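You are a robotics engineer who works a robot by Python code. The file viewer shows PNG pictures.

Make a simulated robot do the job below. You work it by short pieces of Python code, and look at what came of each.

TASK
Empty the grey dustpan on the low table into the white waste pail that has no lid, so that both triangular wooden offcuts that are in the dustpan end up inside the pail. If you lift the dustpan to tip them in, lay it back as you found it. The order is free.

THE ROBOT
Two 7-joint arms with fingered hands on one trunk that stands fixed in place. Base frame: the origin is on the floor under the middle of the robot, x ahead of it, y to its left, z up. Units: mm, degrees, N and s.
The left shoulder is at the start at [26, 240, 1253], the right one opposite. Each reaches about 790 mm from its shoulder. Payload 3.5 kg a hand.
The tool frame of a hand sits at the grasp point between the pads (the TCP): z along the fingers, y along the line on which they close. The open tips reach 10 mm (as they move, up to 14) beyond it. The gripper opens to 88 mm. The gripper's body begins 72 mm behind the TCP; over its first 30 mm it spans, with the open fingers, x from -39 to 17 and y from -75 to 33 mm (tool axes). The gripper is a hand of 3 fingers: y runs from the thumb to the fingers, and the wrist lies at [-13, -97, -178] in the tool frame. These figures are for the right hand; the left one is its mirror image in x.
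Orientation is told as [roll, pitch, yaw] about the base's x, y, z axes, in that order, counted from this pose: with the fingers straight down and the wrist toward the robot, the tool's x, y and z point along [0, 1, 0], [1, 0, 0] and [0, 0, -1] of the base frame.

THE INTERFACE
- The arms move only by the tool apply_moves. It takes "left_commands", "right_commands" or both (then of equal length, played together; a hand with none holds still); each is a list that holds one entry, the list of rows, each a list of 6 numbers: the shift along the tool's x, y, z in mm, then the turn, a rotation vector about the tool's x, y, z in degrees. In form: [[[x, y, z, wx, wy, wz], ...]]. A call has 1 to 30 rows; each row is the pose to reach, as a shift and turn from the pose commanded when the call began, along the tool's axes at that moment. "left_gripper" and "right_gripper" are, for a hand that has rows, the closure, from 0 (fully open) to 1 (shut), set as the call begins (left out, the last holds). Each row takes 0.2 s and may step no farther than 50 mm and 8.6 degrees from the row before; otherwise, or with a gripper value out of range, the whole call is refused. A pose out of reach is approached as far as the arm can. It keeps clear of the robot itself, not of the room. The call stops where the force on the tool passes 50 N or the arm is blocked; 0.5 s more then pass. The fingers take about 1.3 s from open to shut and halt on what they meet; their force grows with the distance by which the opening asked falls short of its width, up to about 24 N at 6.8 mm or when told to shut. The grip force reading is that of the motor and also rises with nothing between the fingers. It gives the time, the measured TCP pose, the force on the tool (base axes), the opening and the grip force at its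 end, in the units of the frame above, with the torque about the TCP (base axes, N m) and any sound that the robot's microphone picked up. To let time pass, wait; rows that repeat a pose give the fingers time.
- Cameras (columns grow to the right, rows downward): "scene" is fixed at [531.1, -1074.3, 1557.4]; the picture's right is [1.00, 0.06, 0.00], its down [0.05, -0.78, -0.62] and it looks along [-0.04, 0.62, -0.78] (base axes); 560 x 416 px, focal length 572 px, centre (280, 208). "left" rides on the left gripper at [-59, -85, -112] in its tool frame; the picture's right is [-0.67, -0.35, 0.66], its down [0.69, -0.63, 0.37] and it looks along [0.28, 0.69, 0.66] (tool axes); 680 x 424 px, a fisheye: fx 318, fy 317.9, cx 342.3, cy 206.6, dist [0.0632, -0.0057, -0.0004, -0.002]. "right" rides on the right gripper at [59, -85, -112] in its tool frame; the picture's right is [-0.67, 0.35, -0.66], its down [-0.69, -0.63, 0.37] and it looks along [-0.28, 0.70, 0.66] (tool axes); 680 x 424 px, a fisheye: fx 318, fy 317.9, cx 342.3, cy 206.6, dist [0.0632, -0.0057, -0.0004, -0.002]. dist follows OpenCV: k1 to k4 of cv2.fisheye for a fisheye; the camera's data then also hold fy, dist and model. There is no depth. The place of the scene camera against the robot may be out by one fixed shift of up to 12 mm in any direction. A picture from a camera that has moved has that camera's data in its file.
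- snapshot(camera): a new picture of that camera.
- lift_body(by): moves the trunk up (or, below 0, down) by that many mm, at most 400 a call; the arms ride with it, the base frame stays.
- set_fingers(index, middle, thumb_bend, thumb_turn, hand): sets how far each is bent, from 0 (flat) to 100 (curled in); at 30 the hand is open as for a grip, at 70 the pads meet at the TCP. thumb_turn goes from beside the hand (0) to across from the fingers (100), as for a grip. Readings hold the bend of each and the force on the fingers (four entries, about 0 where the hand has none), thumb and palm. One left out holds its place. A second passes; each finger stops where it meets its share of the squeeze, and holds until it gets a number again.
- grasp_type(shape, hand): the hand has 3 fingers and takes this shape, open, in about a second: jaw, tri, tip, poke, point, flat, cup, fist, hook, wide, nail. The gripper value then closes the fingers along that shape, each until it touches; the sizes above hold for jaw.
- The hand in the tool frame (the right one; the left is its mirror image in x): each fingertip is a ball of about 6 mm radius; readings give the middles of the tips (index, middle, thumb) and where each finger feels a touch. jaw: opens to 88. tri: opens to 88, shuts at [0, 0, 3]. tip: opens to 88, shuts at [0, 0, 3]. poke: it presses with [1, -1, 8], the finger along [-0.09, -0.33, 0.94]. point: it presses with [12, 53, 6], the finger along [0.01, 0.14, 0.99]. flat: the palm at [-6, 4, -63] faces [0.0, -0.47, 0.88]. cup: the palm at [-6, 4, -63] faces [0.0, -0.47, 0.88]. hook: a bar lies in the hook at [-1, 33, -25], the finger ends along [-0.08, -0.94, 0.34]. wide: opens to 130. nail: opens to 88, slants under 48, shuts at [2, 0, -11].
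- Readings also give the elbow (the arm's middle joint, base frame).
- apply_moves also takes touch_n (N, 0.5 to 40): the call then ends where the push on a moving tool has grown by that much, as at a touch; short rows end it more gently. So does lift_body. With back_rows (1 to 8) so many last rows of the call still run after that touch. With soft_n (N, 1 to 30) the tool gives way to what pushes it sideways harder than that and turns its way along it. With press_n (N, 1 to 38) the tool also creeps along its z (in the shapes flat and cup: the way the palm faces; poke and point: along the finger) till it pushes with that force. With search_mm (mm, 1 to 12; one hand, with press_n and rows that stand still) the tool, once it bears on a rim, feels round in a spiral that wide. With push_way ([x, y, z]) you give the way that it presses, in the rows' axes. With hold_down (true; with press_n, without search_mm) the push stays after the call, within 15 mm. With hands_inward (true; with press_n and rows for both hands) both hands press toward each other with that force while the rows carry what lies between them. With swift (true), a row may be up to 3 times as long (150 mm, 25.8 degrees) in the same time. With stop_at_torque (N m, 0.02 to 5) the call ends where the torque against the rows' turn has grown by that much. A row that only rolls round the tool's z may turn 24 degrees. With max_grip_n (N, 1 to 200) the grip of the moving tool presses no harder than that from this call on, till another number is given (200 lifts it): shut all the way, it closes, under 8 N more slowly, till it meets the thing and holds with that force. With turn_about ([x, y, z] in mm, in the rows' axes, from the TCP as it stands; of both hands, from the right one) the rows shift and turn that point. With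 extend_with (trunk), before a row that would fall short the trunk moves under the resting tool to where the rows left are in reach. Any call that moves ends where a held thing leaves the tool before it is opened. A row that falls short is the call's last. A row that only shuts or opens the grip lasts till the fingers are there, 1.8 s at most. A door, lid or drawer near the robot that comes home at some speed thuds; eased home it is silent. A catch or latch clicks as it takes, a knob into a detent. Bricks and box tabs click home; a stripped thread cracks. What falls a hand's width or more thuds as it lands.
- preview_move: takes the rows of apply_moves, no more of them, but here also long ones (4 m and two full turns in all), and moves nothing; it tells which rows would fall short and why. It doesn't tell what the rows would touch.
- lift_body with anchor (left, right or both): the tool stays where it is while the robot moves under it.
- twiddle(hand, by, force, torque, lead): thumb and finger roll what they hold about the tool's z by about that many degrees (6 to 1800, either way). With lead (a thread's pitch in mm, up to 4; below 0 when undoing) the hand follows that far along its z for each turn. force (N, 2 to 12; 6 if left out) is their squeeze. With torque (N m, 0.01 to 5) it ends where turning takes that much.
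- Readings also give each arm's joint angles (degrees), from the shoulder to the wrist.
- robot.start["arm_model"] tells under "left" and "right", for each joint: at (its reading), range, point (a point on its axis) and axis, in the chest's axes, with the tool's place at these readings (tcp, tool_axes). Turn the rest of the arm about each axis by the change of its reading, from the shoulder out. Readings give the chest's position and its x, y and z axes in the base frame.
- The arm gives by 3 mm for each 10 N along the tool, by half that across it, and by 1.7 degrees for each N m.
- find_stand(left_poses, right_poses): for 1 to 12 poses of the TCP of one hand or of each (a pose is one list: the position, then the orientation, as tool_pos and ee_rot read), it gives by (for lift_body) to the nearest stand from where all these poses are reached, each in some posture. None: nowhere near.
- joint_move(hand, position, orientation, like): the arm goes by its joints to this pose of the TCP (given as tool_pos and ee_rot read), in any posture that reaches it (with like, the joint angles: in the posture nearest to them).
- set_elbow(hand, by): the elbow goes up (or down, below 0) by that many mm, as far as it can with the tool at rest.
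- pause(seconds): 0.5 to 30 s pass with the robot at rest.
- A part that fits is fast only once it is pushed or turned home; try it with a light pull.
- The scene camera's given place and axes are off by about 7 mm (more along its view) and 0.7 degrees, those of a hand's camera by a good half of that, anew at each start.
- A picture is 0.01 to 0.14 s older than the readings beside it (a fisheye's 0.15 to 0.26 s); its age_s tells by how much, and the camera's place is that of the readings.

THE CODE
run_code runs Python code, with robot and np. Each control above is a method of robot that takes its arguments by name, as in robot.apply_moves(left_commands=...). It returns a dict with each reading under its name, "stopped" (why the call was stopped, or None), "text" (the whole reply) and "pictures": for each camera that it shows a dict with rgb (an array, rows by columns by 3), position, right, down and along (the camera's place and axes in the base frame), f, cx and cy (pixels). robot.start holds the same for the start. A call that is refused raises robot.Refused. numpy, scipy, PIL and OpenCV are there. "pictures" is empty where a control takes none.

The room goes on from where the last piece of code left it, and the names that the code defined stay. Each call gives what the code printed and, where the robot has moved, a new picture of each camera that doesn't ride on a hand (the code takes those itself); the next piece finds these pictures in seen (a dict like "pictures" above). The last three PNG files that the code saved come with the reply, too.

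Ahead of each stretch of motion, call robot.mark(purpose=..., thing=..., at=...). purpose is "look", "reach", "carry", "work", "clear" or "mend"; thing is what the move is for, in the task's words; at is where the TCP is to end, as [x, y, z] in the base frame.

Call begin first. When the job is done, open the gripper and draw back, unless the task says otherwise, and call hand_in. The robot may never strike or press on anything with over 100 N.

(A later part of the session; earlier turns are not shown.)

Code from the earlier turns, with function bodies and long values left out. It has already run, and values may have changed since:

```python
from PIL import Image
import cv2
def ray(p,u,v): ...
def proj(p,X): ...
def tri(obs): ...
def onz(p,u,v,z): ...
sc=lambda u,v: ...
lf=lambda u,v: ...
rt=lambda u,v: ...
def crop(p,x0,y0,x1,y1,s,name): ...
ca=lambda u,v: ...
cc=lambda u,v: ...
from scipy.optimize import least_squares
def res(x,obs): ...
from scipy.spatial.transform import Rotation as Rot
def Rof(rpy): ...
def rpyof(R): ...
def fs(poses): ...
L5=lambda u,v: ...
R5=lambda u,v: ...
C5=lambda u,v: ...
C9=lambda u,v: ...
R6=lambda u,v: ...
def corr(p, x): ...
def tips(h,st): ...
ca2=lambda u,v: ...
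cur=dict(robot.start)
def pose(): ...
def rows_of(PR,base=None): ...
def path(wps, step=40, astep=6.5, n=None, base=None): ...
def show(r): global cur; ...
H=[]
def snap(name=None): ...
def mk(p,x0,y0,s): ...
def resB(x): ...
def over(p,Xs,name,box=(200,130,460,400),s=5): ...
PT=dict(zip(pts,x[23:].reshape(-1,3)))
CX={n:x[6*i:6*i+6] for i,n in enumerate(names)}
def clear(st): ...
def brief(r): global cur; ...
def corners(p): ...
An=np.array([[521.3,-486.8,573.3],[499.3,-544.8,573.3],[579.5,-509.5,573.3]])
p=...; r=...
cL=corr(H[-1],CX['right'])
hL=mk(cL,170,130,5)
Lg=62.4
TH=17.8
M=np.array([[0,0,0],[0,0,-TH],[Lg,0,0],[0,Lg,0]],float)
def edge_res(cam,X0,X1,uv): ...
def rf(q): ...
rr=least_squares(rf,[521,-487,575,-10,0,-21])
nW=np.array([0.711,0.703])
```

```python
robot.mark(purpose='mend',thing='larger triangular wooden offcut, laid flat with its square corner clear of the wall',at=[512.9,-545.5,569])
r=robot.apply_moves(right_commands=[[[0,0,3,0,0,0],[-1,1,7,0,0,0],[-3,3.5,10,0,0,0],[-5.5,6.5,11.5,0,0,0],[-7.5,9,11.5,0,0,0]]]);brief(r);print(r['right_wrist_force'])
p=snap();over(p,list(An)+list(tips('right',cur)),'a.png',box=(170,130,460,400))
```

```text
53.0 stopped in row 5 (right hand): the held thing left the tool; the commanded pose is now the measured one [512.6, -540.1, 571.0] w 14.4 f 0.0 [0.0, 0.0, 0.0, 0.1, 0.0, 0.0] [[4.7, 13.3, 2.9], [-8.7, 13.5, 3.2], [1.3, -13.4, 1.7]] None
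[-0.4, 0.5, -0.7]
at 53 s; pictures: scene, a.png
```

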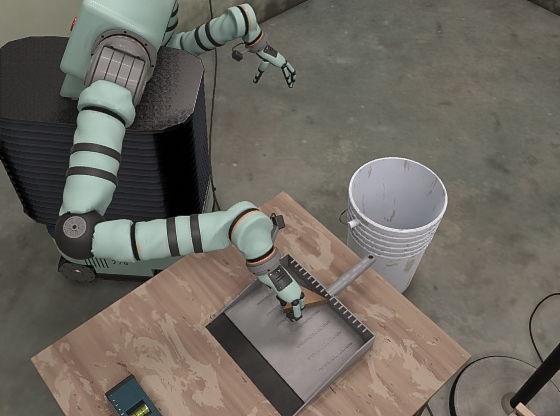

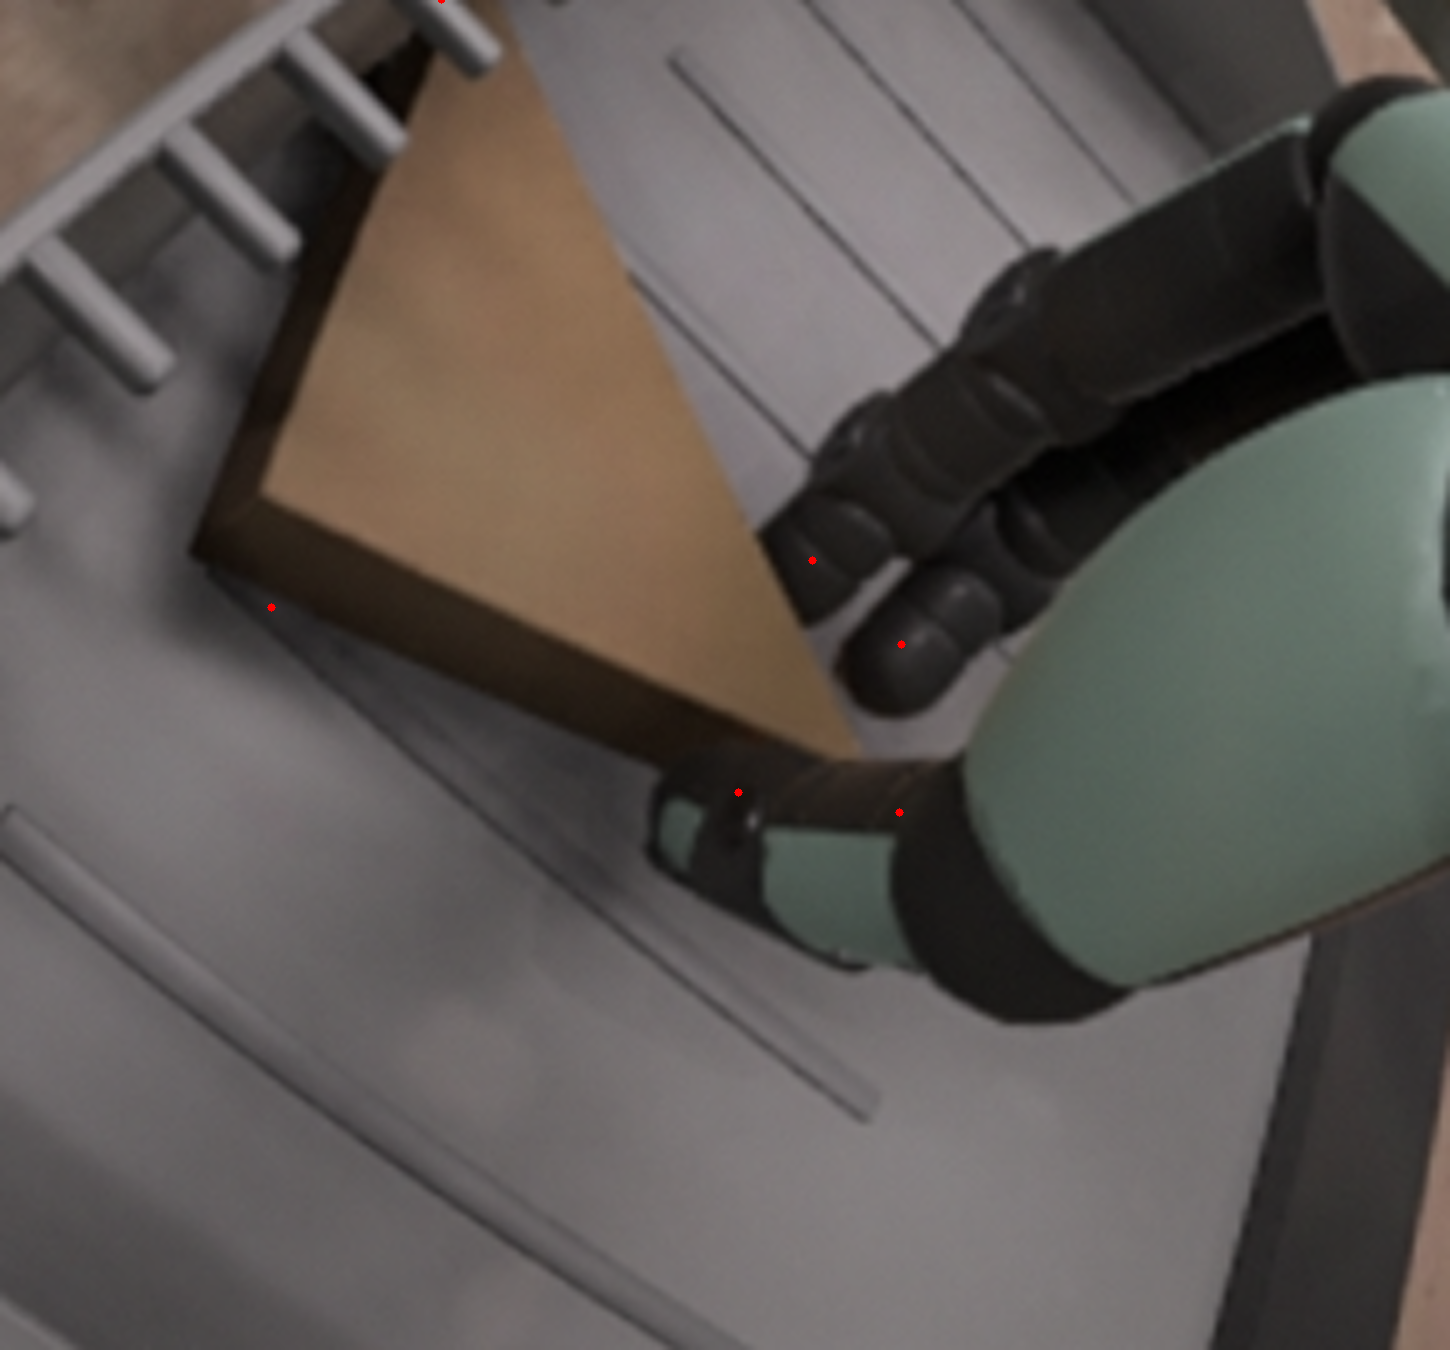

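```python
cL=corr(H[-1],CX['right']);hL=mk(cL,170,130,5)
a_=onz(*hL(260,492),573.3);print(a_,onz(*hL(188,552),555.5))
e1=[onz(*hL(*q),573.3) for q in [(520,35),(858,755)]];e2=[onz(*hL(*q),573.3) for q in [(260,492),(820,752)]];e3=[onz(*hL(*q),573.3) for q in [(260,492),(430,70)]]
ang=lambda e:np.degrees(np.arctan2(e[1][1]-e[0][1],e[1][0]-e[0][0]))
print(e1,ang(e1),ang(e2),ang(e3))
def inter(e,f):
    t=np.linalg.solve(np.c_[(e[1]-e[0])[:2],-(f[1]-f[0])[:2]],(f[0]-e[0])[:2]);return e[0]+t[0]*(e[1]-e[0])
W=np.array([a_,inter(e1,e2),inter(e1,e3)]);print(W,(PT['pc'][:2]-W[:,:2])@nW)
print(tips('right',cur))
```

```text
[ 530.2  -487.02  573.3 ] [ 530.84 -487.45  555.5 ]
[array([ 577.16, -517.99,  573.3 ]), array([ 505.16, -541.37,  573.3 ])] -162.01128810064557 -115.95642305295739 -26.442112680672082
[[ 530.2  -487.02  573.3 ]
 [ 503.47 -541.92  573.3 ]
 [ 586.42 -514.98  573.3 ]] [20.47 78.06  0.15]
[[ 525.49 -545.87  568.18]
 [ 516.39 -555.72  567.86]
 [ 503.8  -529.92  569.23]]
at 53 s; pictures: none, as the robot has not moved
```

```python
robot.mark(purpose='mend',thing='larger triangular wooden offcut, nudged so its square corner is clear of the wall',at=[508,-553,640])
r=robot.apply_moves(right_commands=[[[-1.5,2.5,1.5,0,0,0],[-3.5,5.5,2.5,0,0,0],[-5.5,8.3,2.5,0,0,0],[-7,8.5,1.5,0,0,0],[-11,7.5,-6,0,0,0],[-14,7,-22,0,0,0],[-15,7,-46,0,0,0],[-15,7,-64,0,0,0]]]);brief(r)
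p=snap();over(p,list(An)+list(tips('right',cur)),'a.png',box=(130,150,400,400))
s1=robot.snapshot(camera='scene')['pictures']['scene'];crop(s1,255,240,365,370,10,'b.png')
```

```text
55.0 None [505.8, -558.6, 632.8] w 14.4 f 0.1 [0.0, 0.1, 0.0, 0.0, 0.1, 0.1] [[4.7, 13.3, 2.9], [-8.7, 13.5, 3.2], [1.3, -13.4, 1.7]] None
at 55 s; pictures: scene, a.png, b.png
```

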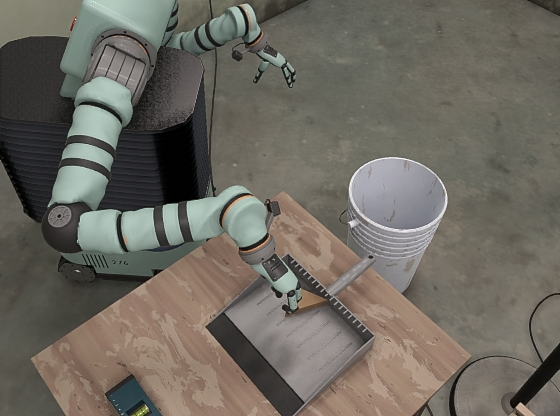

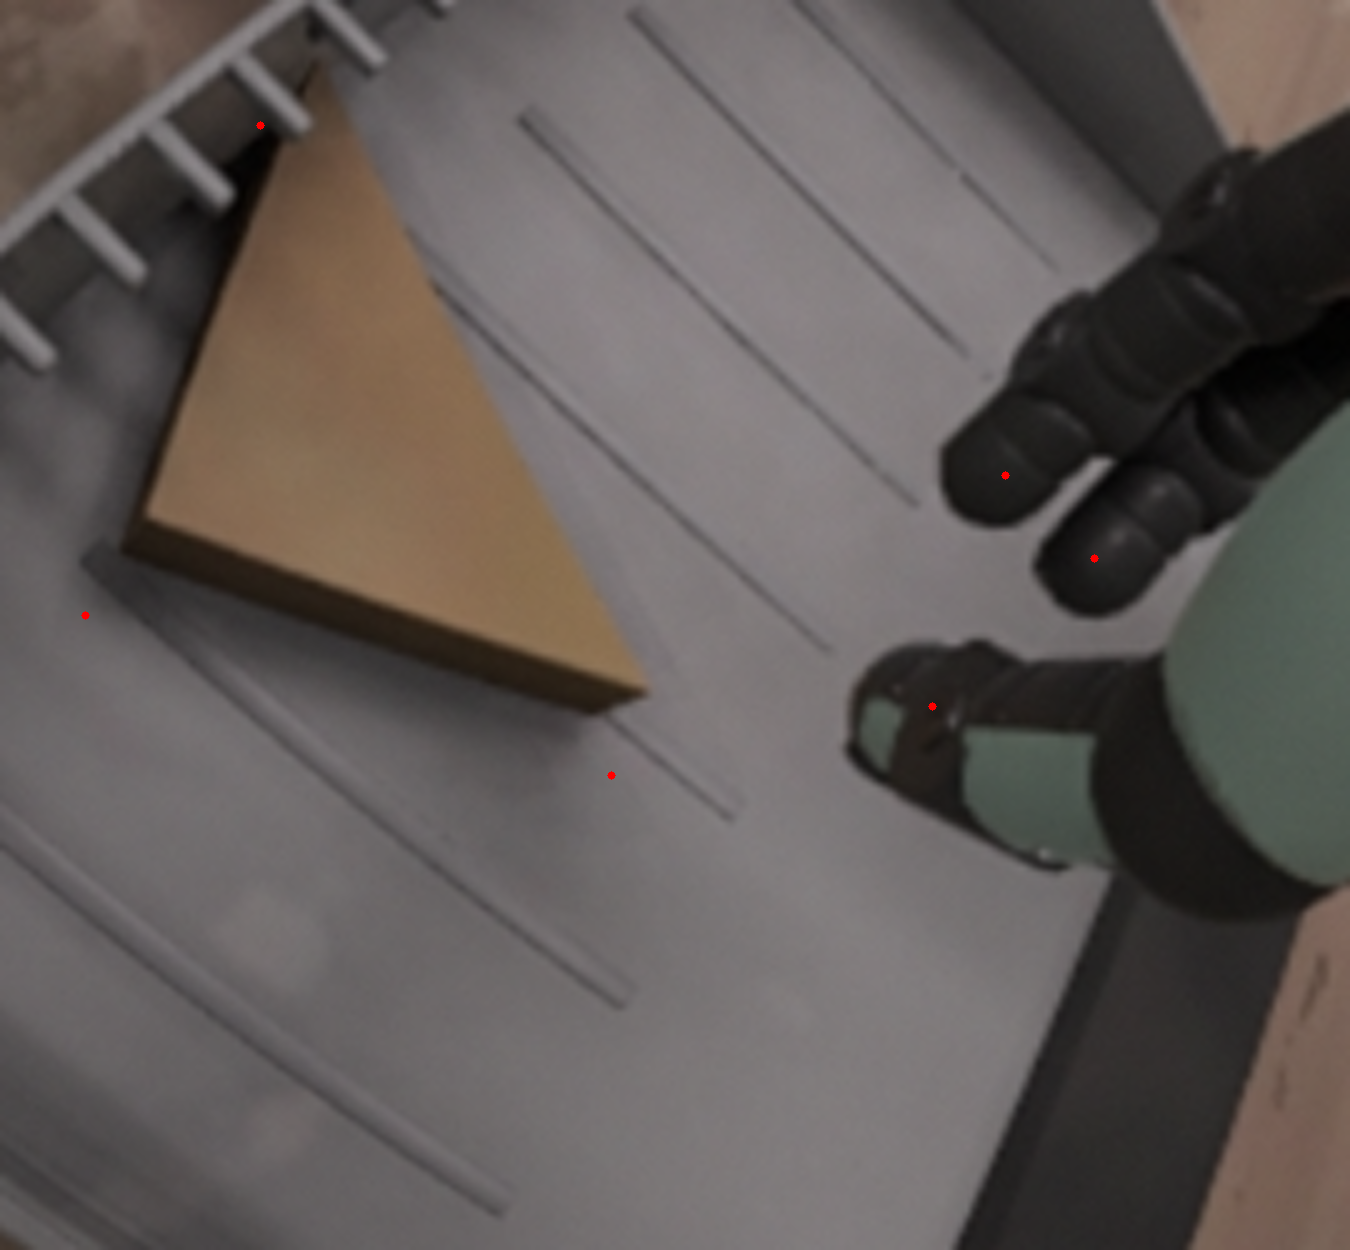

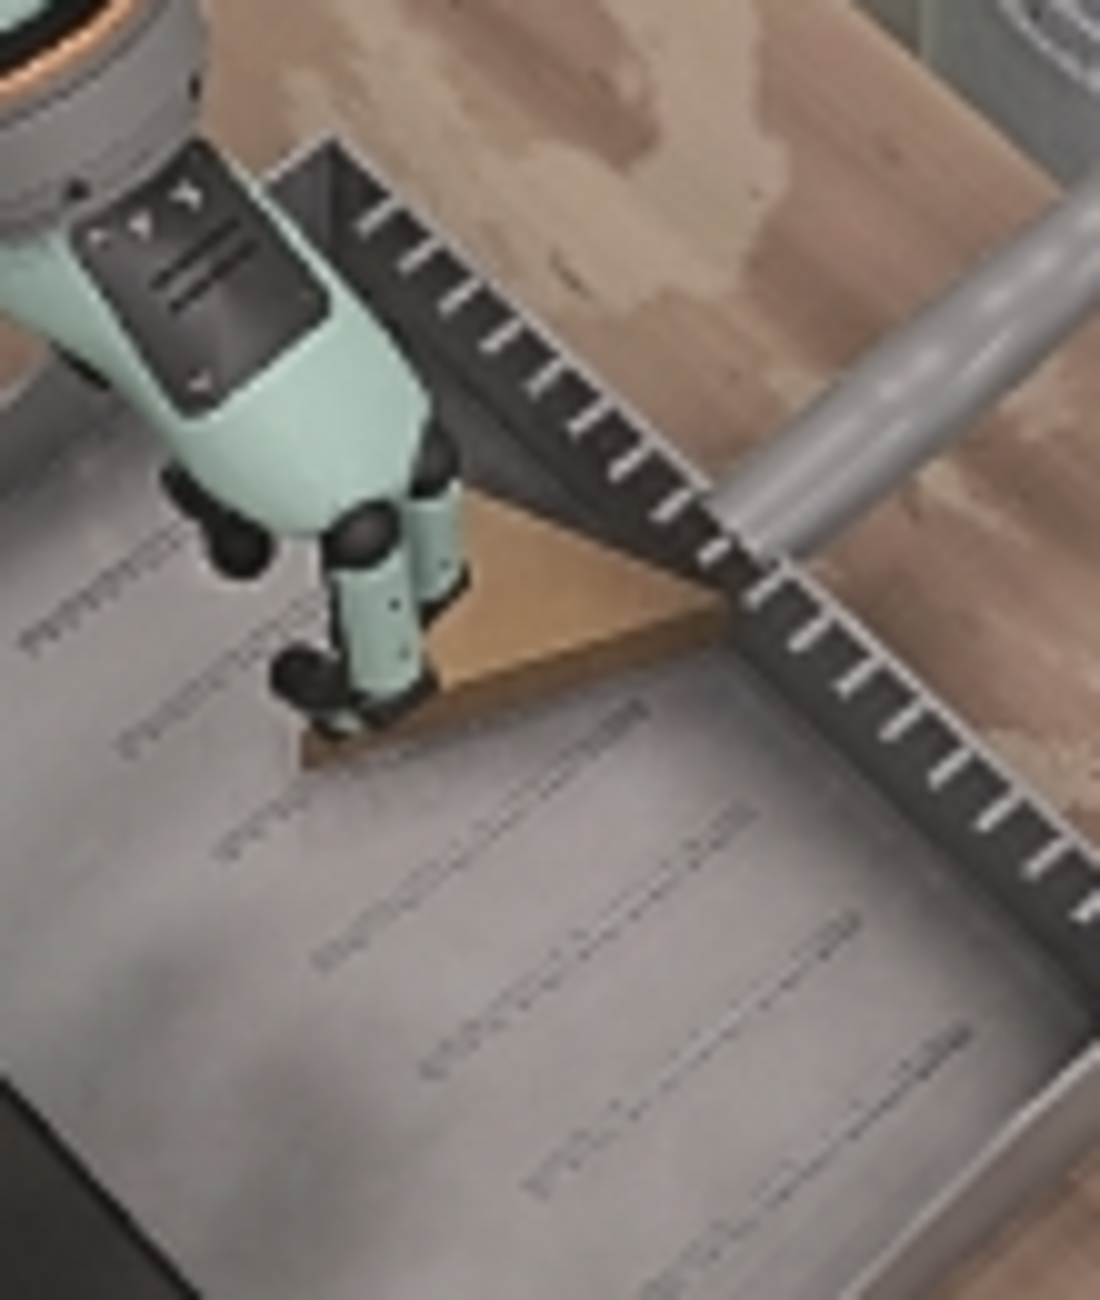

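```python
cL=corr(H[-1],CX['right']);hL=mk(cL,130,150,5)
W=np.array([onz(*hL(*q),573.3) for q in [(145,516),(651,692),(322,62)]]);print(W,(PT['pc'][:2]-W[:,:2])@nW)
print([onz(*hL(*q),555.5) for q in [(120,552),(595,716)]])
sa=mk(corr(s1,CX['scene']),255,240,10);print(onz(*sa(732,597),573.3),onz(*sa(301,770),556))
TT=np.array([onz(*hL(*q),598) for q in [(45,364),(140,276),(225,198),(305,125),(380,62),(60,205),(150,128)]]);print(TT,(PT['pc'][:2]-TT[:,:2])@nW)
mid=(W[1]+W[2])/2;d=W[0]-mid;al=np.linalg.norm(d);d/=al;yw=np.degrees(np.arctan2(d[1],d[0]));hd=ang([W[1],W[2]]);print(mid,al,yw,hd+90)
def grip_pose(W,yw,roll,apex_y=25.5,apex_x=-1.5,zc=564.5):
    R=Rof([roll,0,yw]);a=W[0].copy();a[2]=zc
    return a-R@[apex_x,apex_y,3],R
YW=(yw+hd+90)/2;RO=-24
Gp,GR=grip_pose(W,YW,RO);print(Gp,YW)
for nm,q,rad in [('mid tip',[-9.3,34.5,3],6.5),('idx tip',[5.4,34.5,3],6.5),('mid shaft',[-12,43,-22],8.5),('mid shaft',[-13,44,-28],8.5),('knuckle',[-16,40,-65],10),('thumb',[0,-34.5,3],7),('cam',[59,-85,-112],25)]:
    X=Gp+GR@q;print(nm,X,'wall',(PT['pc'][:2]-X[:2])@nW-rad)
pre=Gp-GR[:,2]*32;pre2=Gp-GR[:,2]*62
PR=path([[505,-545,640,-8,0,35],list(pre2)+[RO+2,0,YW-8],list(pre)+[RO,0,YW]],step=30,astep=8.3)
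print(len(PR),pre,robot.preview_move(right_commands=[rows_of(PR+[(Gp,GR)])])['text'])
```

```text
[[ 531.76 -493.98  573.3 ]
 [ 508.54 -552.05  573.3 ]
 [ 589.28 -517.81  573.3 ]] [24.25 81.57  0.1 ]
[array([ 532.14, -494.34,  555.5 ]), array([ 508.43, -552.94,  555.5 ])]
[ 588.63 -516.9   573.3 ] [ 506.34 -551.39  556.  ]
[[ 539.59 -480.19  598.  ]
 [ 548.76 -489.48  598.  ]
 [ 557.65 -498.3   598.  ]
 [ 566.77 -507.15  598.  ]
 [ 575.5  -516.03  598.  ]
 [ 555.56 -481.68  598.  ]
 [ 564.65 -490.64  598.  ]] [ 8.98  8.99  8.87  8.61  8.65 -1.32 -1.49]
[ 548.91 -534.93  573.3 ] 44.39595150842616 112.73028750337609 112.98139013021765
[ 539.28 -518.48  566.63] 112.85583881679686
mid tip [ 534.83 -482.92  567.67] wall 7.786639487401814
idx tip [ 522.46 -488.14  561.69] wall 20.251960510858698
mid shaft [ 524.43 -478.08  591.61] wall 9.776772630330171
mid shaft [ 522.64 -477.75  597.5 ] wall 10.822422698651707
knuckle [ 512.85 -486.22  632.52] wall 22.23422928253391
thumb [ 553.8  -549.8   563.89] wall 40.816144655236954
cam [ 480.65 -635.44  644.95] wall 135.03266369005877
22 [ 527.28 -523.54  595.86] every row is in reach
right fingertips at the last pose, as now bent (base frame): [[533.0, -506.0, 563.0], [545.0, -501.0, 569.0], [547.0, -529.0, 566.0]]
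at 55 s; pictures: scene
```

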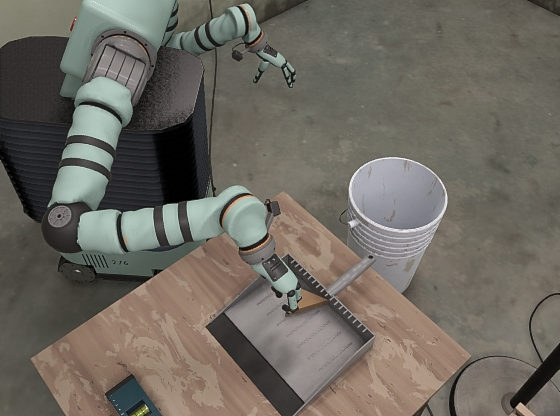

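```python
RO=-27
Gp,GR=grip_pose(W,YW,RO,apex_y=25,apex_x=-1.5,zc=566.3)
pre=Gp-GR[:,2]*28;pre2=Gp-GR[:,2]*58
PR=path([[505,-547,640,-8,0,35],list(pre2)+[RO+2,0,YW-8],list(pre)+[RO,0,YW]],step=30,astep=8.3)
pv=robot.preview_move(right_commands=[rows_of(PR+[(Gp,GR)])])['text'];print(Gp,len(PR),pv)
if 'every row' in pv:
    robot.mark(purpose='mend',thing='larger triangular wooden offcut, gripped anew by its square corner',at=[float(v) for v in Gp])
    r=robot.apply_moves(right_commands=[rows_of(PR)],right_gripper=0.39);show(r)
    p=snap();over(p,list(W)+list(TT[:5])+list(tips('right',cur)),'a.png',box=(200,120,490,400))
    s1=robot.snapshot(camera='scene')['pictures']['scene'];crop(s1,255,240,365,370,10,'b.png')
    print(tips('right',cur))
```

```text
[ 538.98 -518.07  568.29] 22 every row is in reach
right fingertips at the last pose, as now bent (base frame): [[533.0, -505.0, 565.0], [545.0, -500.0, 571.0], [546.0, -529.0, 567.0]]
stopped None
time_s 59.7
right_tool_pos [528.9, -521.1, 595.0]
right_ee_rot [-27.0, 0.0, 112.9]
right_wrist_force [-0.4, 0.6, -0.2]
right_torque [-0.01, 0.01, 0.01]
right_grip_width 54.1
right_grip_force 0.1
right_finger forces [0.0, 0.1, 0.0, 0.1, 0.0, 0.0]
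right_fingertips [[5.1, 32.6, 3.6], [-10.0, 33.0, 2.8], [-0.4, -34.0, 2.6]]
right_joint angles [32.8, 68.0, 18.1, 64.9, 150.7, -129.1, -89.2]
right_elbow [243.0, -512.5, 752.7]
left_tool_pos [424.5, 190.0, 526.5]
chest position [127.6, -1.9, 885.8]
trunk travel left (down, up) [-3.0, 452.0]
[]
[[ 513.53 -492.2   589.48]
 [ 525.44 -486.74  597.05]
 [ 543.55 -551.82  592.86]]
at 60 s; pictures: scene, a.png, b.png
```

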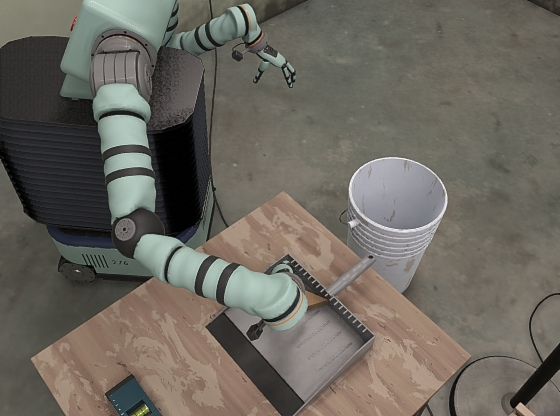

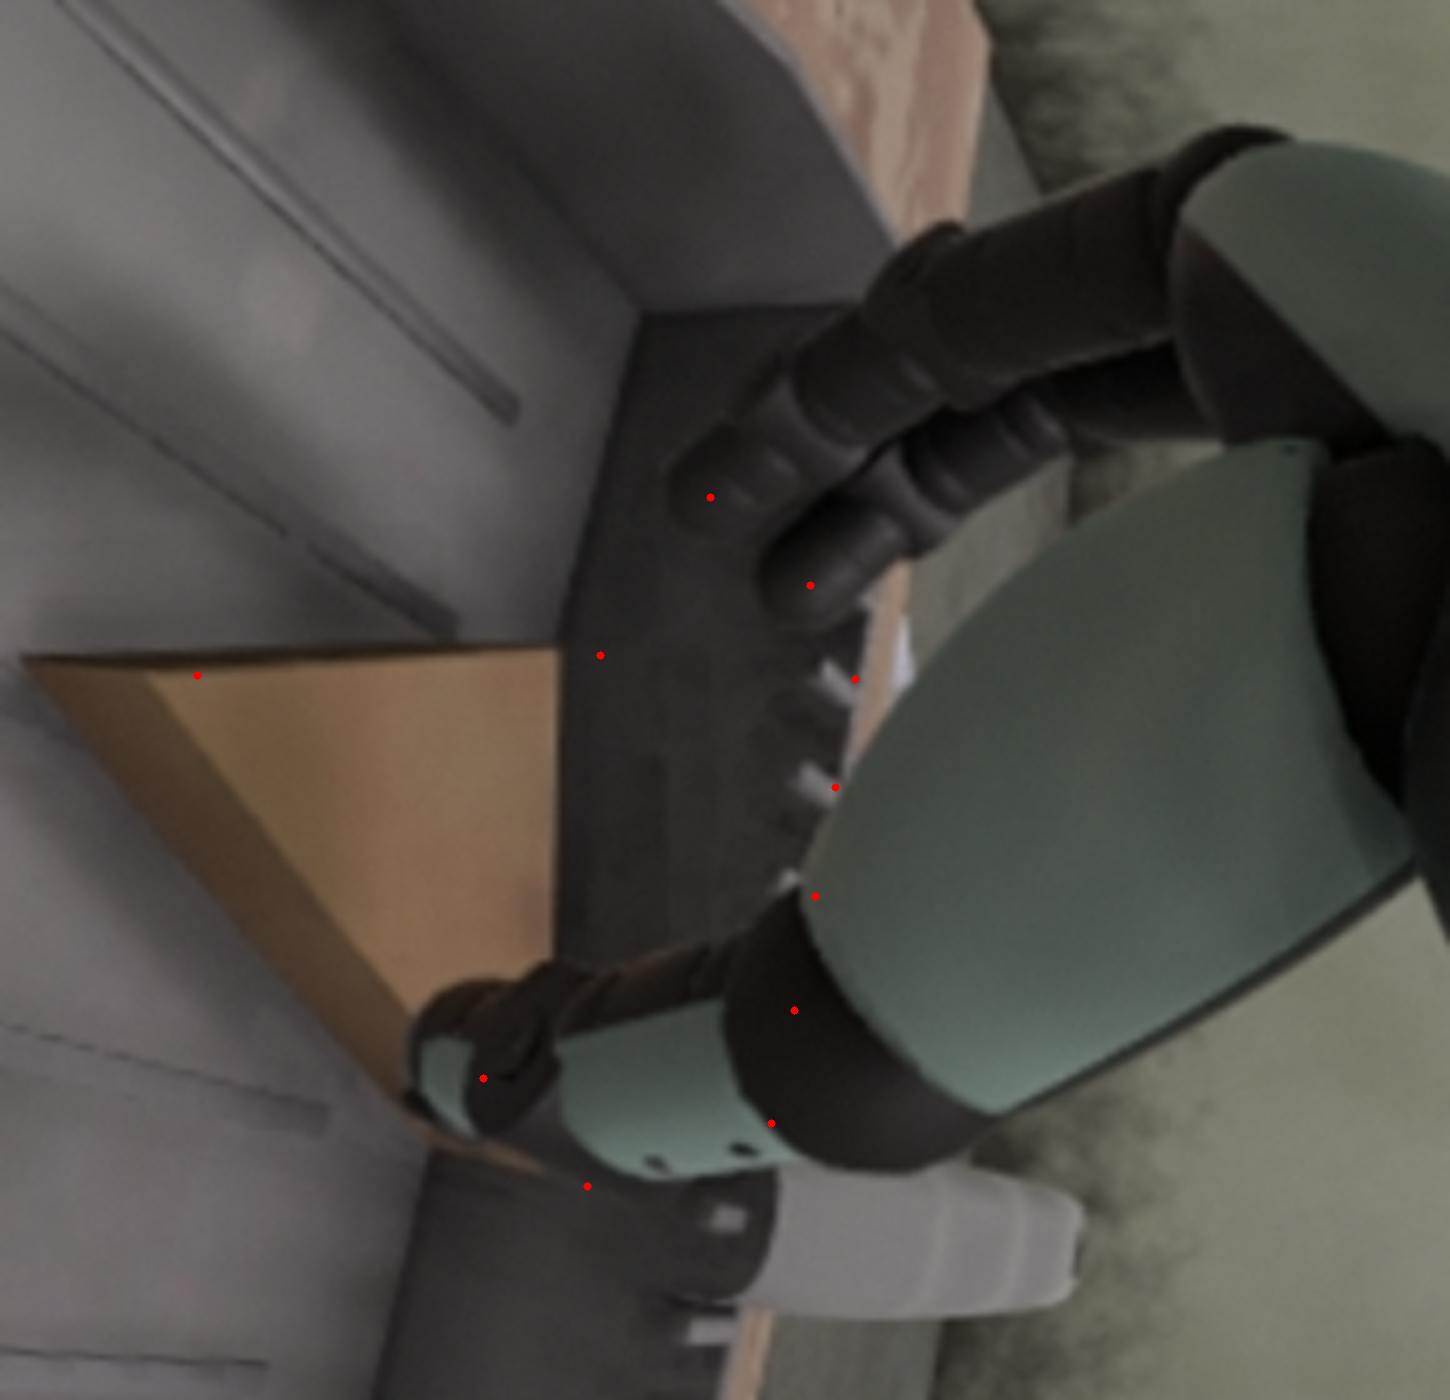

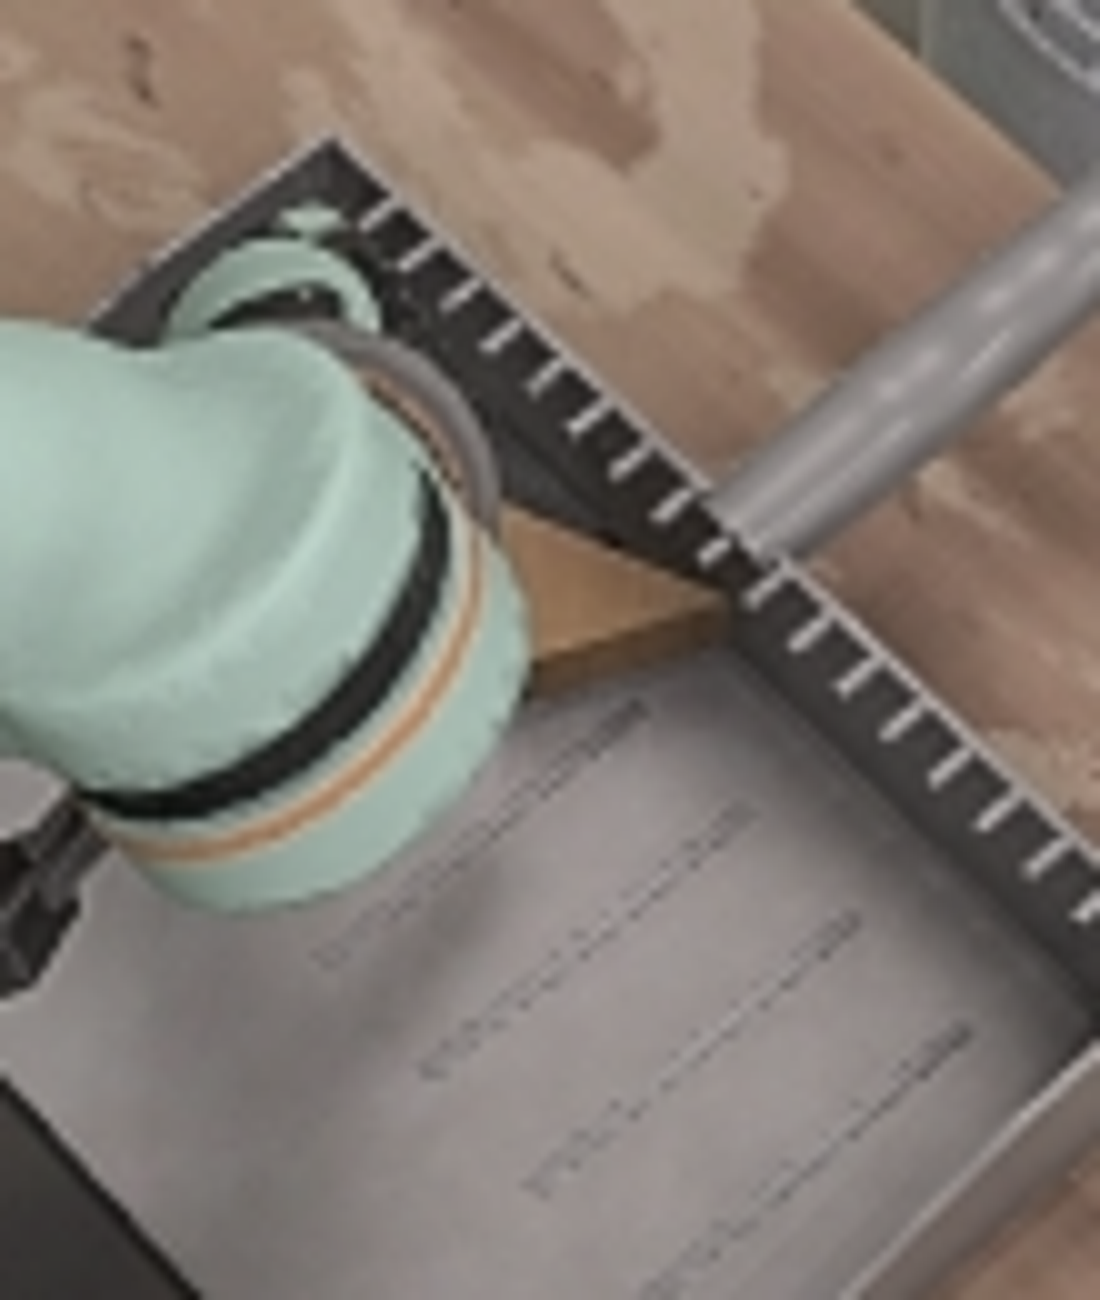

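```python
cL=corr(H[-1],CX['right']);hL=mk(cL,200,120,5)
Wb=W-[0,0,17.8]
obs=[(W[0],(558,652)),(W[1],(145,672)),(Wb[1],(20,658)),(Wb[2],(430,1146)),(W[2],(550,1174)),(TT[0],(827,668)),(TT[1],(805,773)),(TT[2],(788,878))]
f=lambda t:np.concatenate([proj(cL,X+t)[0]-hL(*q)[1:] for X,q in obs])
rr=least_squares(f,[0,0,0]);print(rr.x,rr.fun.reshape(-1,2),np.sqrt(np.diag(np.linalg.inv(rr.jac.T@rr.jac))))
f2=lambda t:np.concatenate([proj(cL,X+t)[0]-hL(*q)[1:] for X,q in obs[:5]])
r2=least_squares(f2,[0,0,0]);print(r2.x,r2.fun.reshape(-1,2))
print('camera pos from pose',pose()[0]+pose()[1]@[59,-85,-112],H[-1]['position'])
for q in H[-6:]: 
    R=Rof(q['st']['right_ee_rot']);print(R.T@(q['position']-q['st']['right_tool_pos']))
im=cv2.resize(H[-1]['rgb'][230:380,195:345],None,fx=9,fy=9,interpolation=cv2.INTER_CUBIC)
im=(255*(im/255.)**0.6).astype(np.uint8)
for u,v in proj(cL,np.r_[W,Wb]+r2.x): cv2.circle(im,(int((u-195+.5)*9),int((v-230+.5)*9)),4,(255,0,0),-1)
Image.fromarray(im).save('a.png')
```

```text
[-1.3  -1.3  -3.46] [[ 1.65 -0.86]
 [ 1.52 -1.61]
 [-0.67 -1.67]
 [ 0.09  0.18]
 [ 0.72  0.87]
 [-1.    0.73]
 [-0.82  1.43]
 [-1.63  2.14]] [0.39 0.59 0.51]
[ 0.01 -0.06 -5.39] [[ 0.31  0.22]
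 [ 1.2  -0.17]
 [-0.49 -0.3 ]
 [-0.82 -0.07]
 [-0.56  0.55]]
camera pos from pose [ 466.71 -639.64  668.01] [ 466.7 -637.3  667.3]
[  59.11  -86.55 -113.15]
[  59.25  -86.24 -114.55]
[  59.12  -86.3  -114.55]
[  59.32  -85.96 -111.35]
[  60.    -85.45 -113.24]
[  58.52  -82.84 -110.96]
at 60 s; pictures: a.png
```

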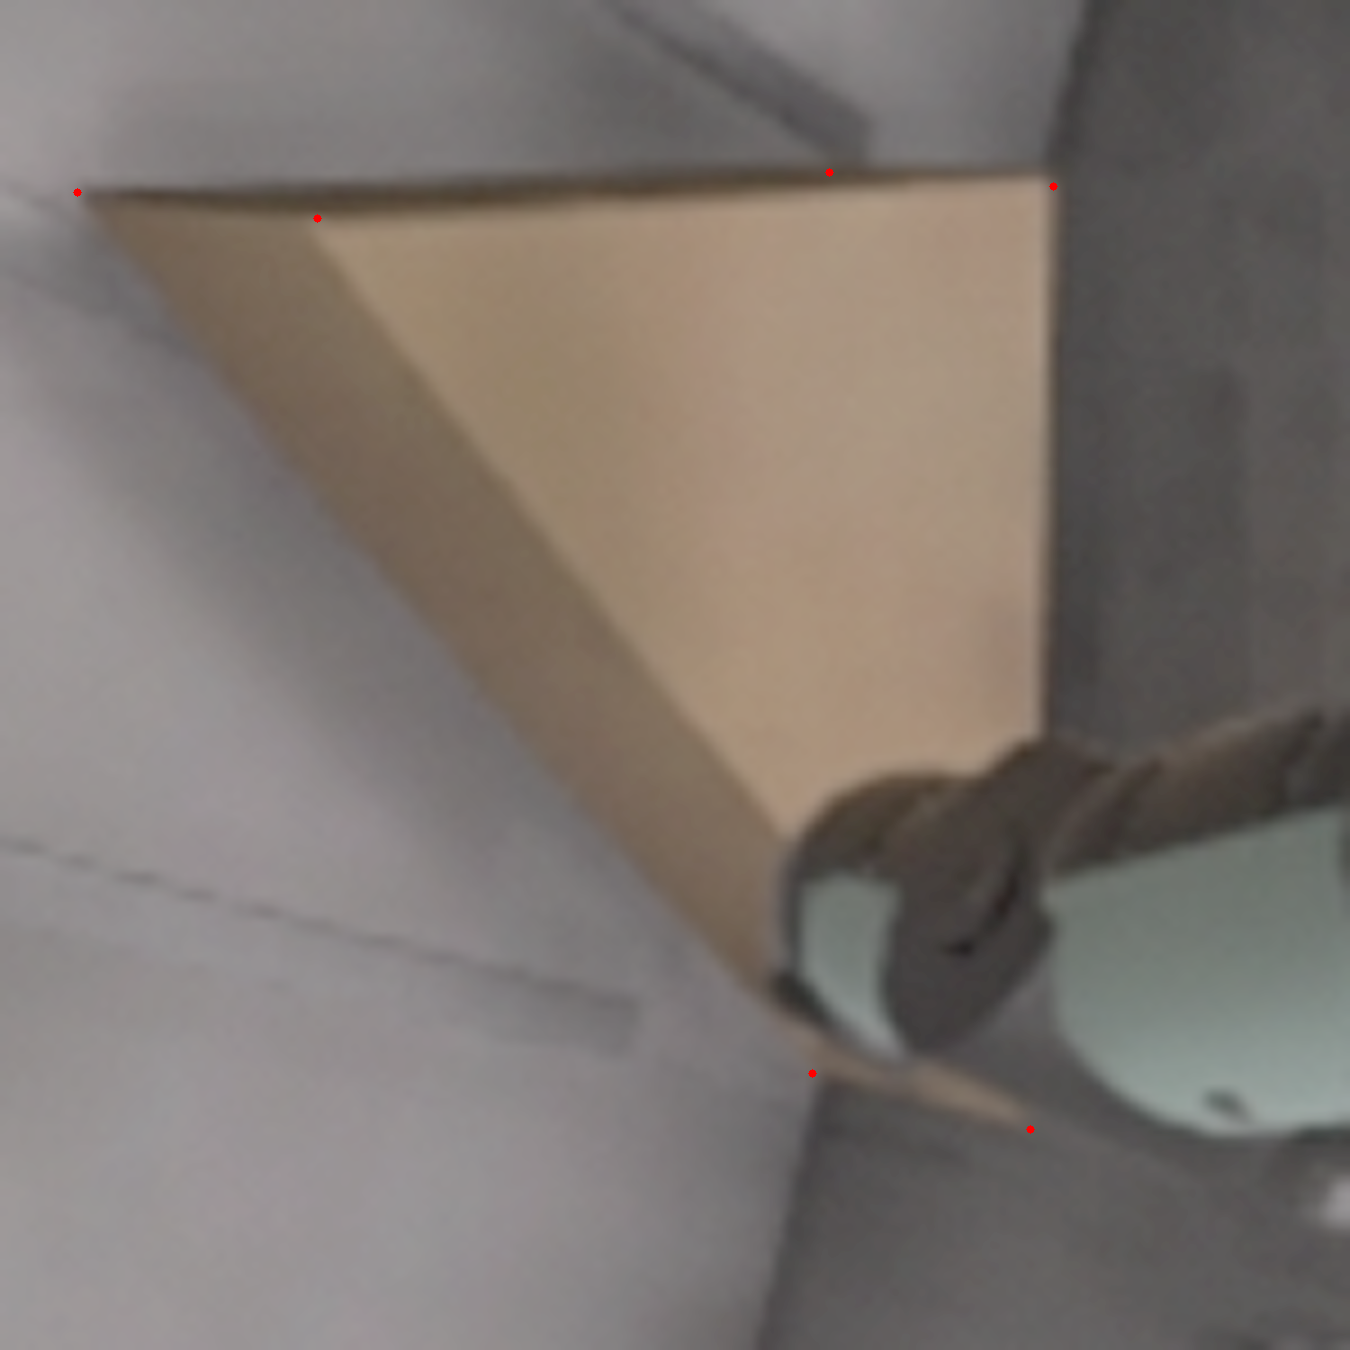

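```python
p0,Rc=pose();pc_=H[-1]['position']-Rc@[59.2,-85.5,-112.6];print(p0,pc_)
b0=((p0+pc_)/2,Rc)
Gt=Gp+r2.x+[0,0,0.4]
PR=path([list(Gt)+[RO,0,YW]],step=8,base=b0)
rows=rows_of(PR,b0);print(rows[-1],robot.preview_move(right_commands=[rows])['text'])
r=robot.apply_moves(right_commands=[rows],touch_n=2.5);show(r)
p=snap();over(p,list(W+r2.x)+list(Wb+r2.x)+list(tips('right',cur)),'a.png',box=(200,120,490,400));print(tips('right',cur))
```

```text
[ 528.9 -521.1  595. ] [ 529.11 -518.12  593.85]
[5.415630059835098, -2.522839993620892, 32.17443015216454, 0.02004875763148565, 1.6172715827268782e-15, 0.03934790234988345] every row is in reach
right fingertips at the last pose, as now bent (base frame): [[524.0, -490.0, 558.0], [536.0, -485.0, 565.0], [554.0, -550.0, 561.0]]
stopped stopped in row 7 (right hand): the force on the tool changed by as much as was asked; the commanded pose now lies on the row's line, as far along as the tool got
time_s 61.9
right_tool_pos [539.7, -520.6, 564.5]
right_ee_rot [-26.9, 0.0, 112.8]
right_wrist_force [-0.2, 0.6, 0.6]
right_torque [0.03, 0.03, 0.01]
right_grip_width 54.1
right_grip_force 0.1
right_finger forces [0.9, 0.0, 0.1, 0.0, 0.0, 0.0]
right_fingertips [[4.8, 33.0, 3.5], [-10.0, 33.0, 2.8], [-0.4, -34.0, 2.6]]
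right_joint angles [36.9, 64.7, 16.1, 59.7, 145.6, -128.9, -93.0]
right_elbow [259.2, -497.5, 735.3]
left_tool_pos [424.3, 190.1, 526.4]
chest position [127.3, -1.7, 885.9]
trunk travel left (down, up) [-3.0, 452.0]
['right_touch: [[8.2, 35.5, 9.2], -, -]']
[[ 524.43 -491.22  559.21]
 [ 536.3  -486.23  566.53]
 [ 554.29 -551.35  562.36]]
at 62 s; pictures: scene, a.png
```

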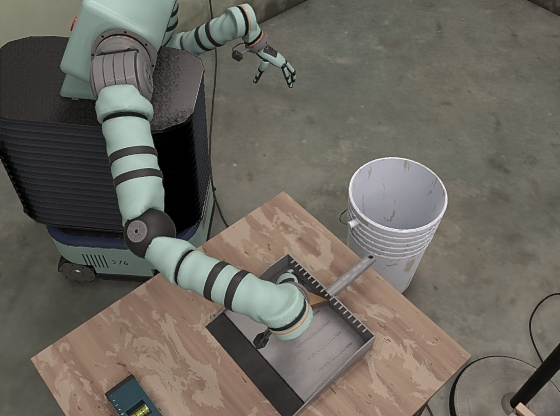

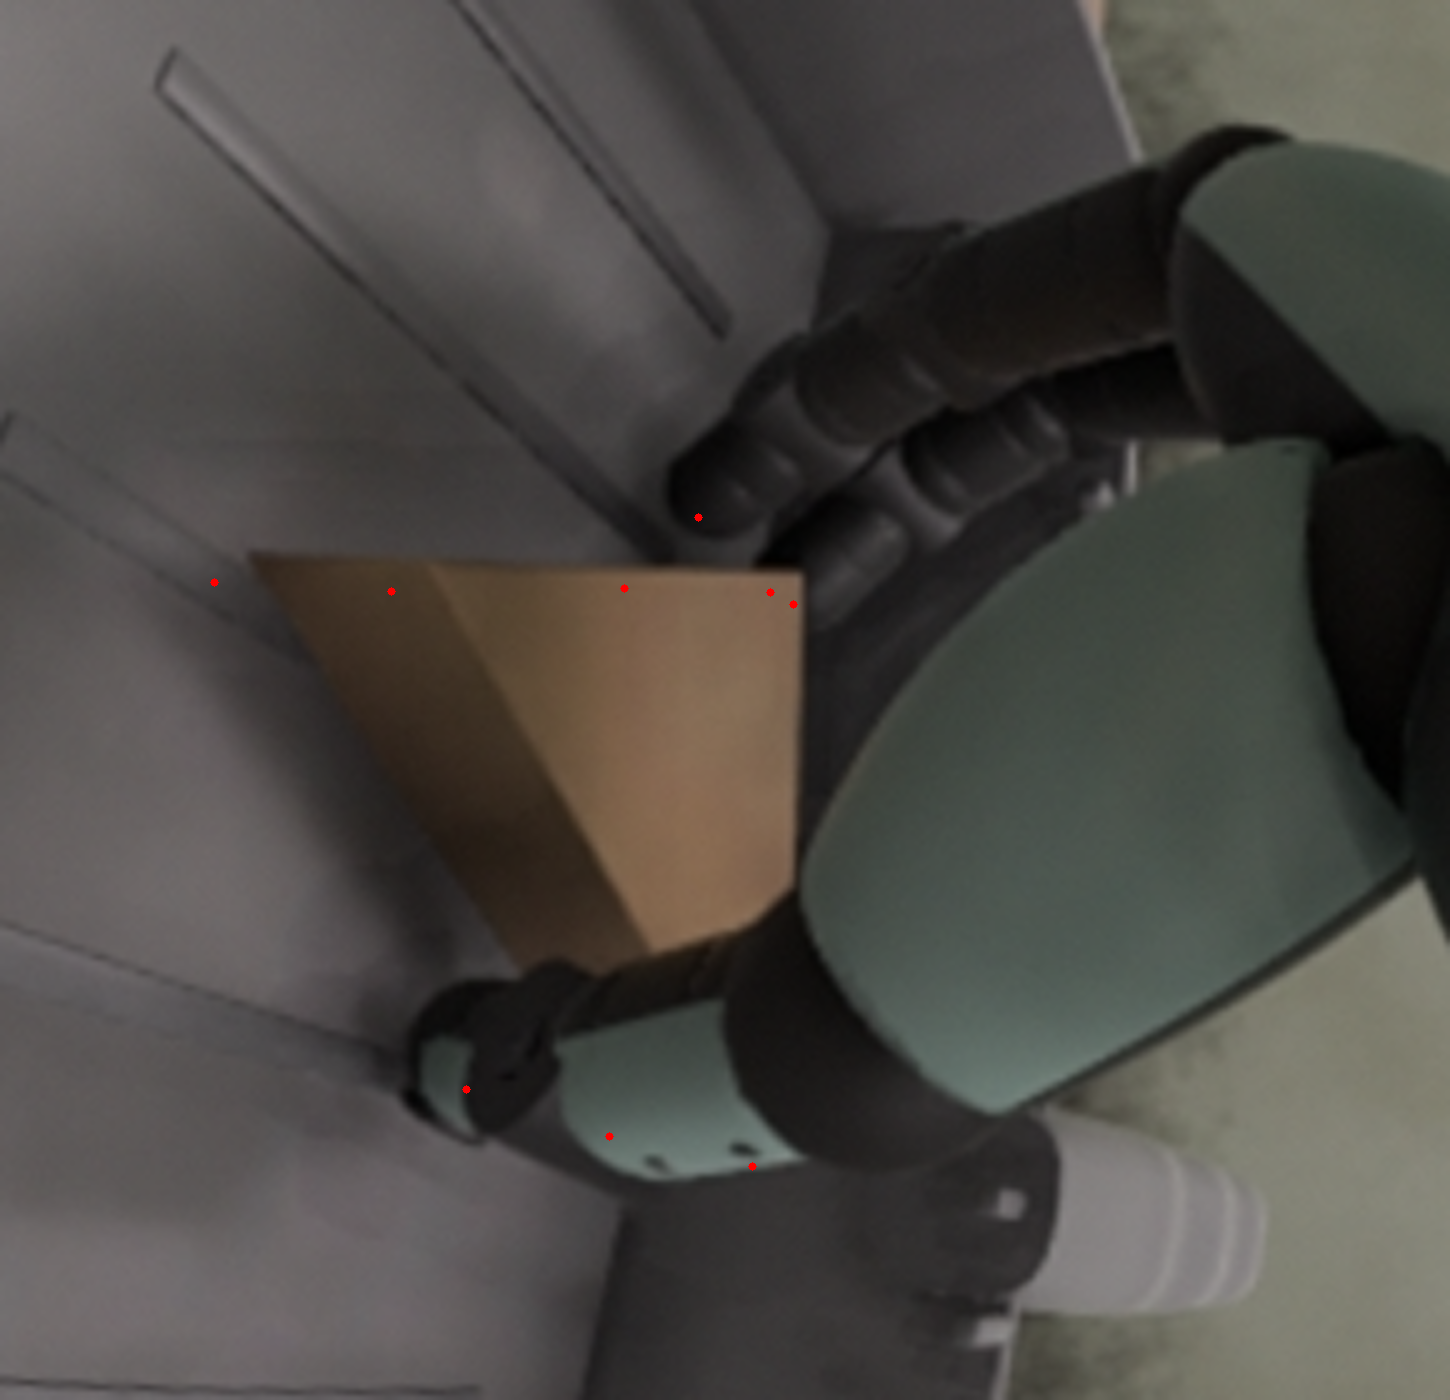

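```python
rel=[];Rr=[]
for q in H:
    R=Rof(q['st']['right_ee_rot']);rel.append(R.T@(q['position']-q['st']['right_tool_pos']));Rr.append(R.T@np.c_[q['right'],q['down'],q['along']])
print(np.mean(rel,0),np.std(rel,0));Mm=Rot.from_matrix(np.array(Rr)).mean().as_matrix()
ct=dict(H[-1]);ct['position']=np.mean(rel,0);ct['right'],ct['down'],ct['along']=Mm.T;ct=corr(ct,CX['right'])
hT=mk(ct,200,120,5)
print('tips proj',(proj(ct,np.array(cur['right_fingertips']))-[200,120]+.5)*5)
# prism in its own frame (tool-like axes: y to apex, z down, x toward c1)
AL=44.2
PM=np.array([[0,0,0],[AL,-AL,0],[-AL,-AL,0],[0,0,17.8],[AL,-AL,17.8],[-AL,-AL,17.8]])
def fitprism(h,pts_,edges,R0,t0,wr=1.0):
    def f(q):
        R=R0@Rot.from_rotvec(np.radians(q[3:])).as_matrix();X=q[:3]+PM@R.T;f.X=X;f.R=R
        r=[proj(ct,X[i])[0]-h(*uv)[1:] for i,uv in pts_]+[[edge_res(ct,X[i],X[j],h(*uv)[1:])] for i,j,uv in edges]+[q[3:]*np.array(wr)]
        return np.concatenate(r)
    s=least_squares(f,np.r_[t0,0,0,0]);f(s.x);return s,f.X,f.R
Rrel=pose()[1].T@Rof([0,0,YW])
s,X,Ro=fitprism(hT,[(0,(803,573)),(1,(432,566)),(4,(246,552))],[(0,2,(797,860)),(1,2,(652,948)),(4,5,(520,968))],Rrel,[0,25,-5],wr=[1,1,.3])
print(s.x,s.fun);print(X)
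print('tips in prism frame',(np.array(cur['right_fingertips'])-X[0])@Ro)
hT4=mk(ct,200,130,5)
s4,X4,Ro4=fitprism(hT4,[(0,(797,520)),(1,(222,521)),(4,(138,582)),(2,(945,1146)),(5,(818,1152))],[],np.eye(3),[0,21,-7],wr=[.3,.3,.3])
print('first grip',s4.x,s4.fun,(np.array(H[4]['st']['right_fingertips'])-X4[0])@Ro4)
```

```text
[  59.12  -85.67 -113.02] [0.63 1.23 1.03]
tips proj [[ 714.63  489.77]
 [ 808.74  576.8 ]
 [ 488.39 1055.01]]
[-4.64 24.91 -5.17 -0.37  0.4  -0.43] [ 0.23  0.08  0.03 -0.5  -0.25  0.58  0.48  0.38  0.16 -0.37  0.4  -0.13]
[[ -4.64  24.91  -5.17]
 [ 34.43 -19.66 -25.02]
 [-44.12 -18.91  15.52]
 [  3.52  25.02  10.64]
 [ 42.59 -19.55  -9.21]
 [-35.96 -18.8   31.33]]
tips in prism frame [[  4.34   8.05  12.09]
 [ -8.49   7.99   4.68]
 [  0.7  -58.96   8.48]]
first grip [-2.65 22.2  -7.6  -0.19 -0.53  1.85] [ 0.52  0.36  0.01 -0.26 -0.34  0.38  0.23 -0.43 -0.42 -0.07 -0.06 -0.16
  0.55] [[  7.87  -2.48  10.62]
 [ -6.8   -1.41  10.66]
 [  1.18 -48.39   9.52]]
at 62 s; pictures: none, as the robot has not moved
```

```python
sh=Ro@[2.2,0,-1.0]
r=robot.apply_moves(right_commands=[[list(map(float,sh))+[0,0,0]]*3],right_gripper=0.61,max_grip_n=1.5);brief(r);print(r['right_wrist_force'])
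def overT(p,Xs,name,box=(200,120,490,400),s=5):
    x0,y0,x1,y1=box
    im=cv2.resize(p['rgb'][y0:y1,x0:x1],None,fx=s,fy=s,interpolation=cv2.INTER_CUBIC)
    for u,v in proj(ct,np.array(Xs)): cv2.circle(im,(int((u-x0+.5)*s),int((v-y0+.5)*s)),4,(255,0,0),-1)
    Image.fromarray(im).save(name)
p=snap();overT(p,cur['right_fingertips'],'a.png')
p0,_=pose()
PR=path([[p0[0]-9,p0[1]-9,p0[2],RO+2,0,YW-2],[511,-549,565.8,0,0,92]],step=6,astep=4)
print(len(PR),robot.preview_move(right_commands=[rows_of(PR)])['text'])
```

```text
62.8 None [537.7, -522.5, 566.4] w 38.5 f 1.4 [0.6, 0.7, 0.0, 0.1, 1.1, 0.1] [[5.1, 23.9, 3.9], [-9.1, 24.9, 3.0], [0.0, -27.3, 3.6]] [[2.4, 20.5, 5.4], [-5.9, 21.6, 1.6], [0.1, -21.4, 3.0]]
[0.0, 0.6, 0.4]
16 every row is in reach
right fingertips at the last pose, as now bent (base frame): [[504.0, -523.0, 562.0], [518.0, -522.0, 563.0], [511.0, -574.0, 563.0]]
at 63 s; pictures: scene, a.png
```

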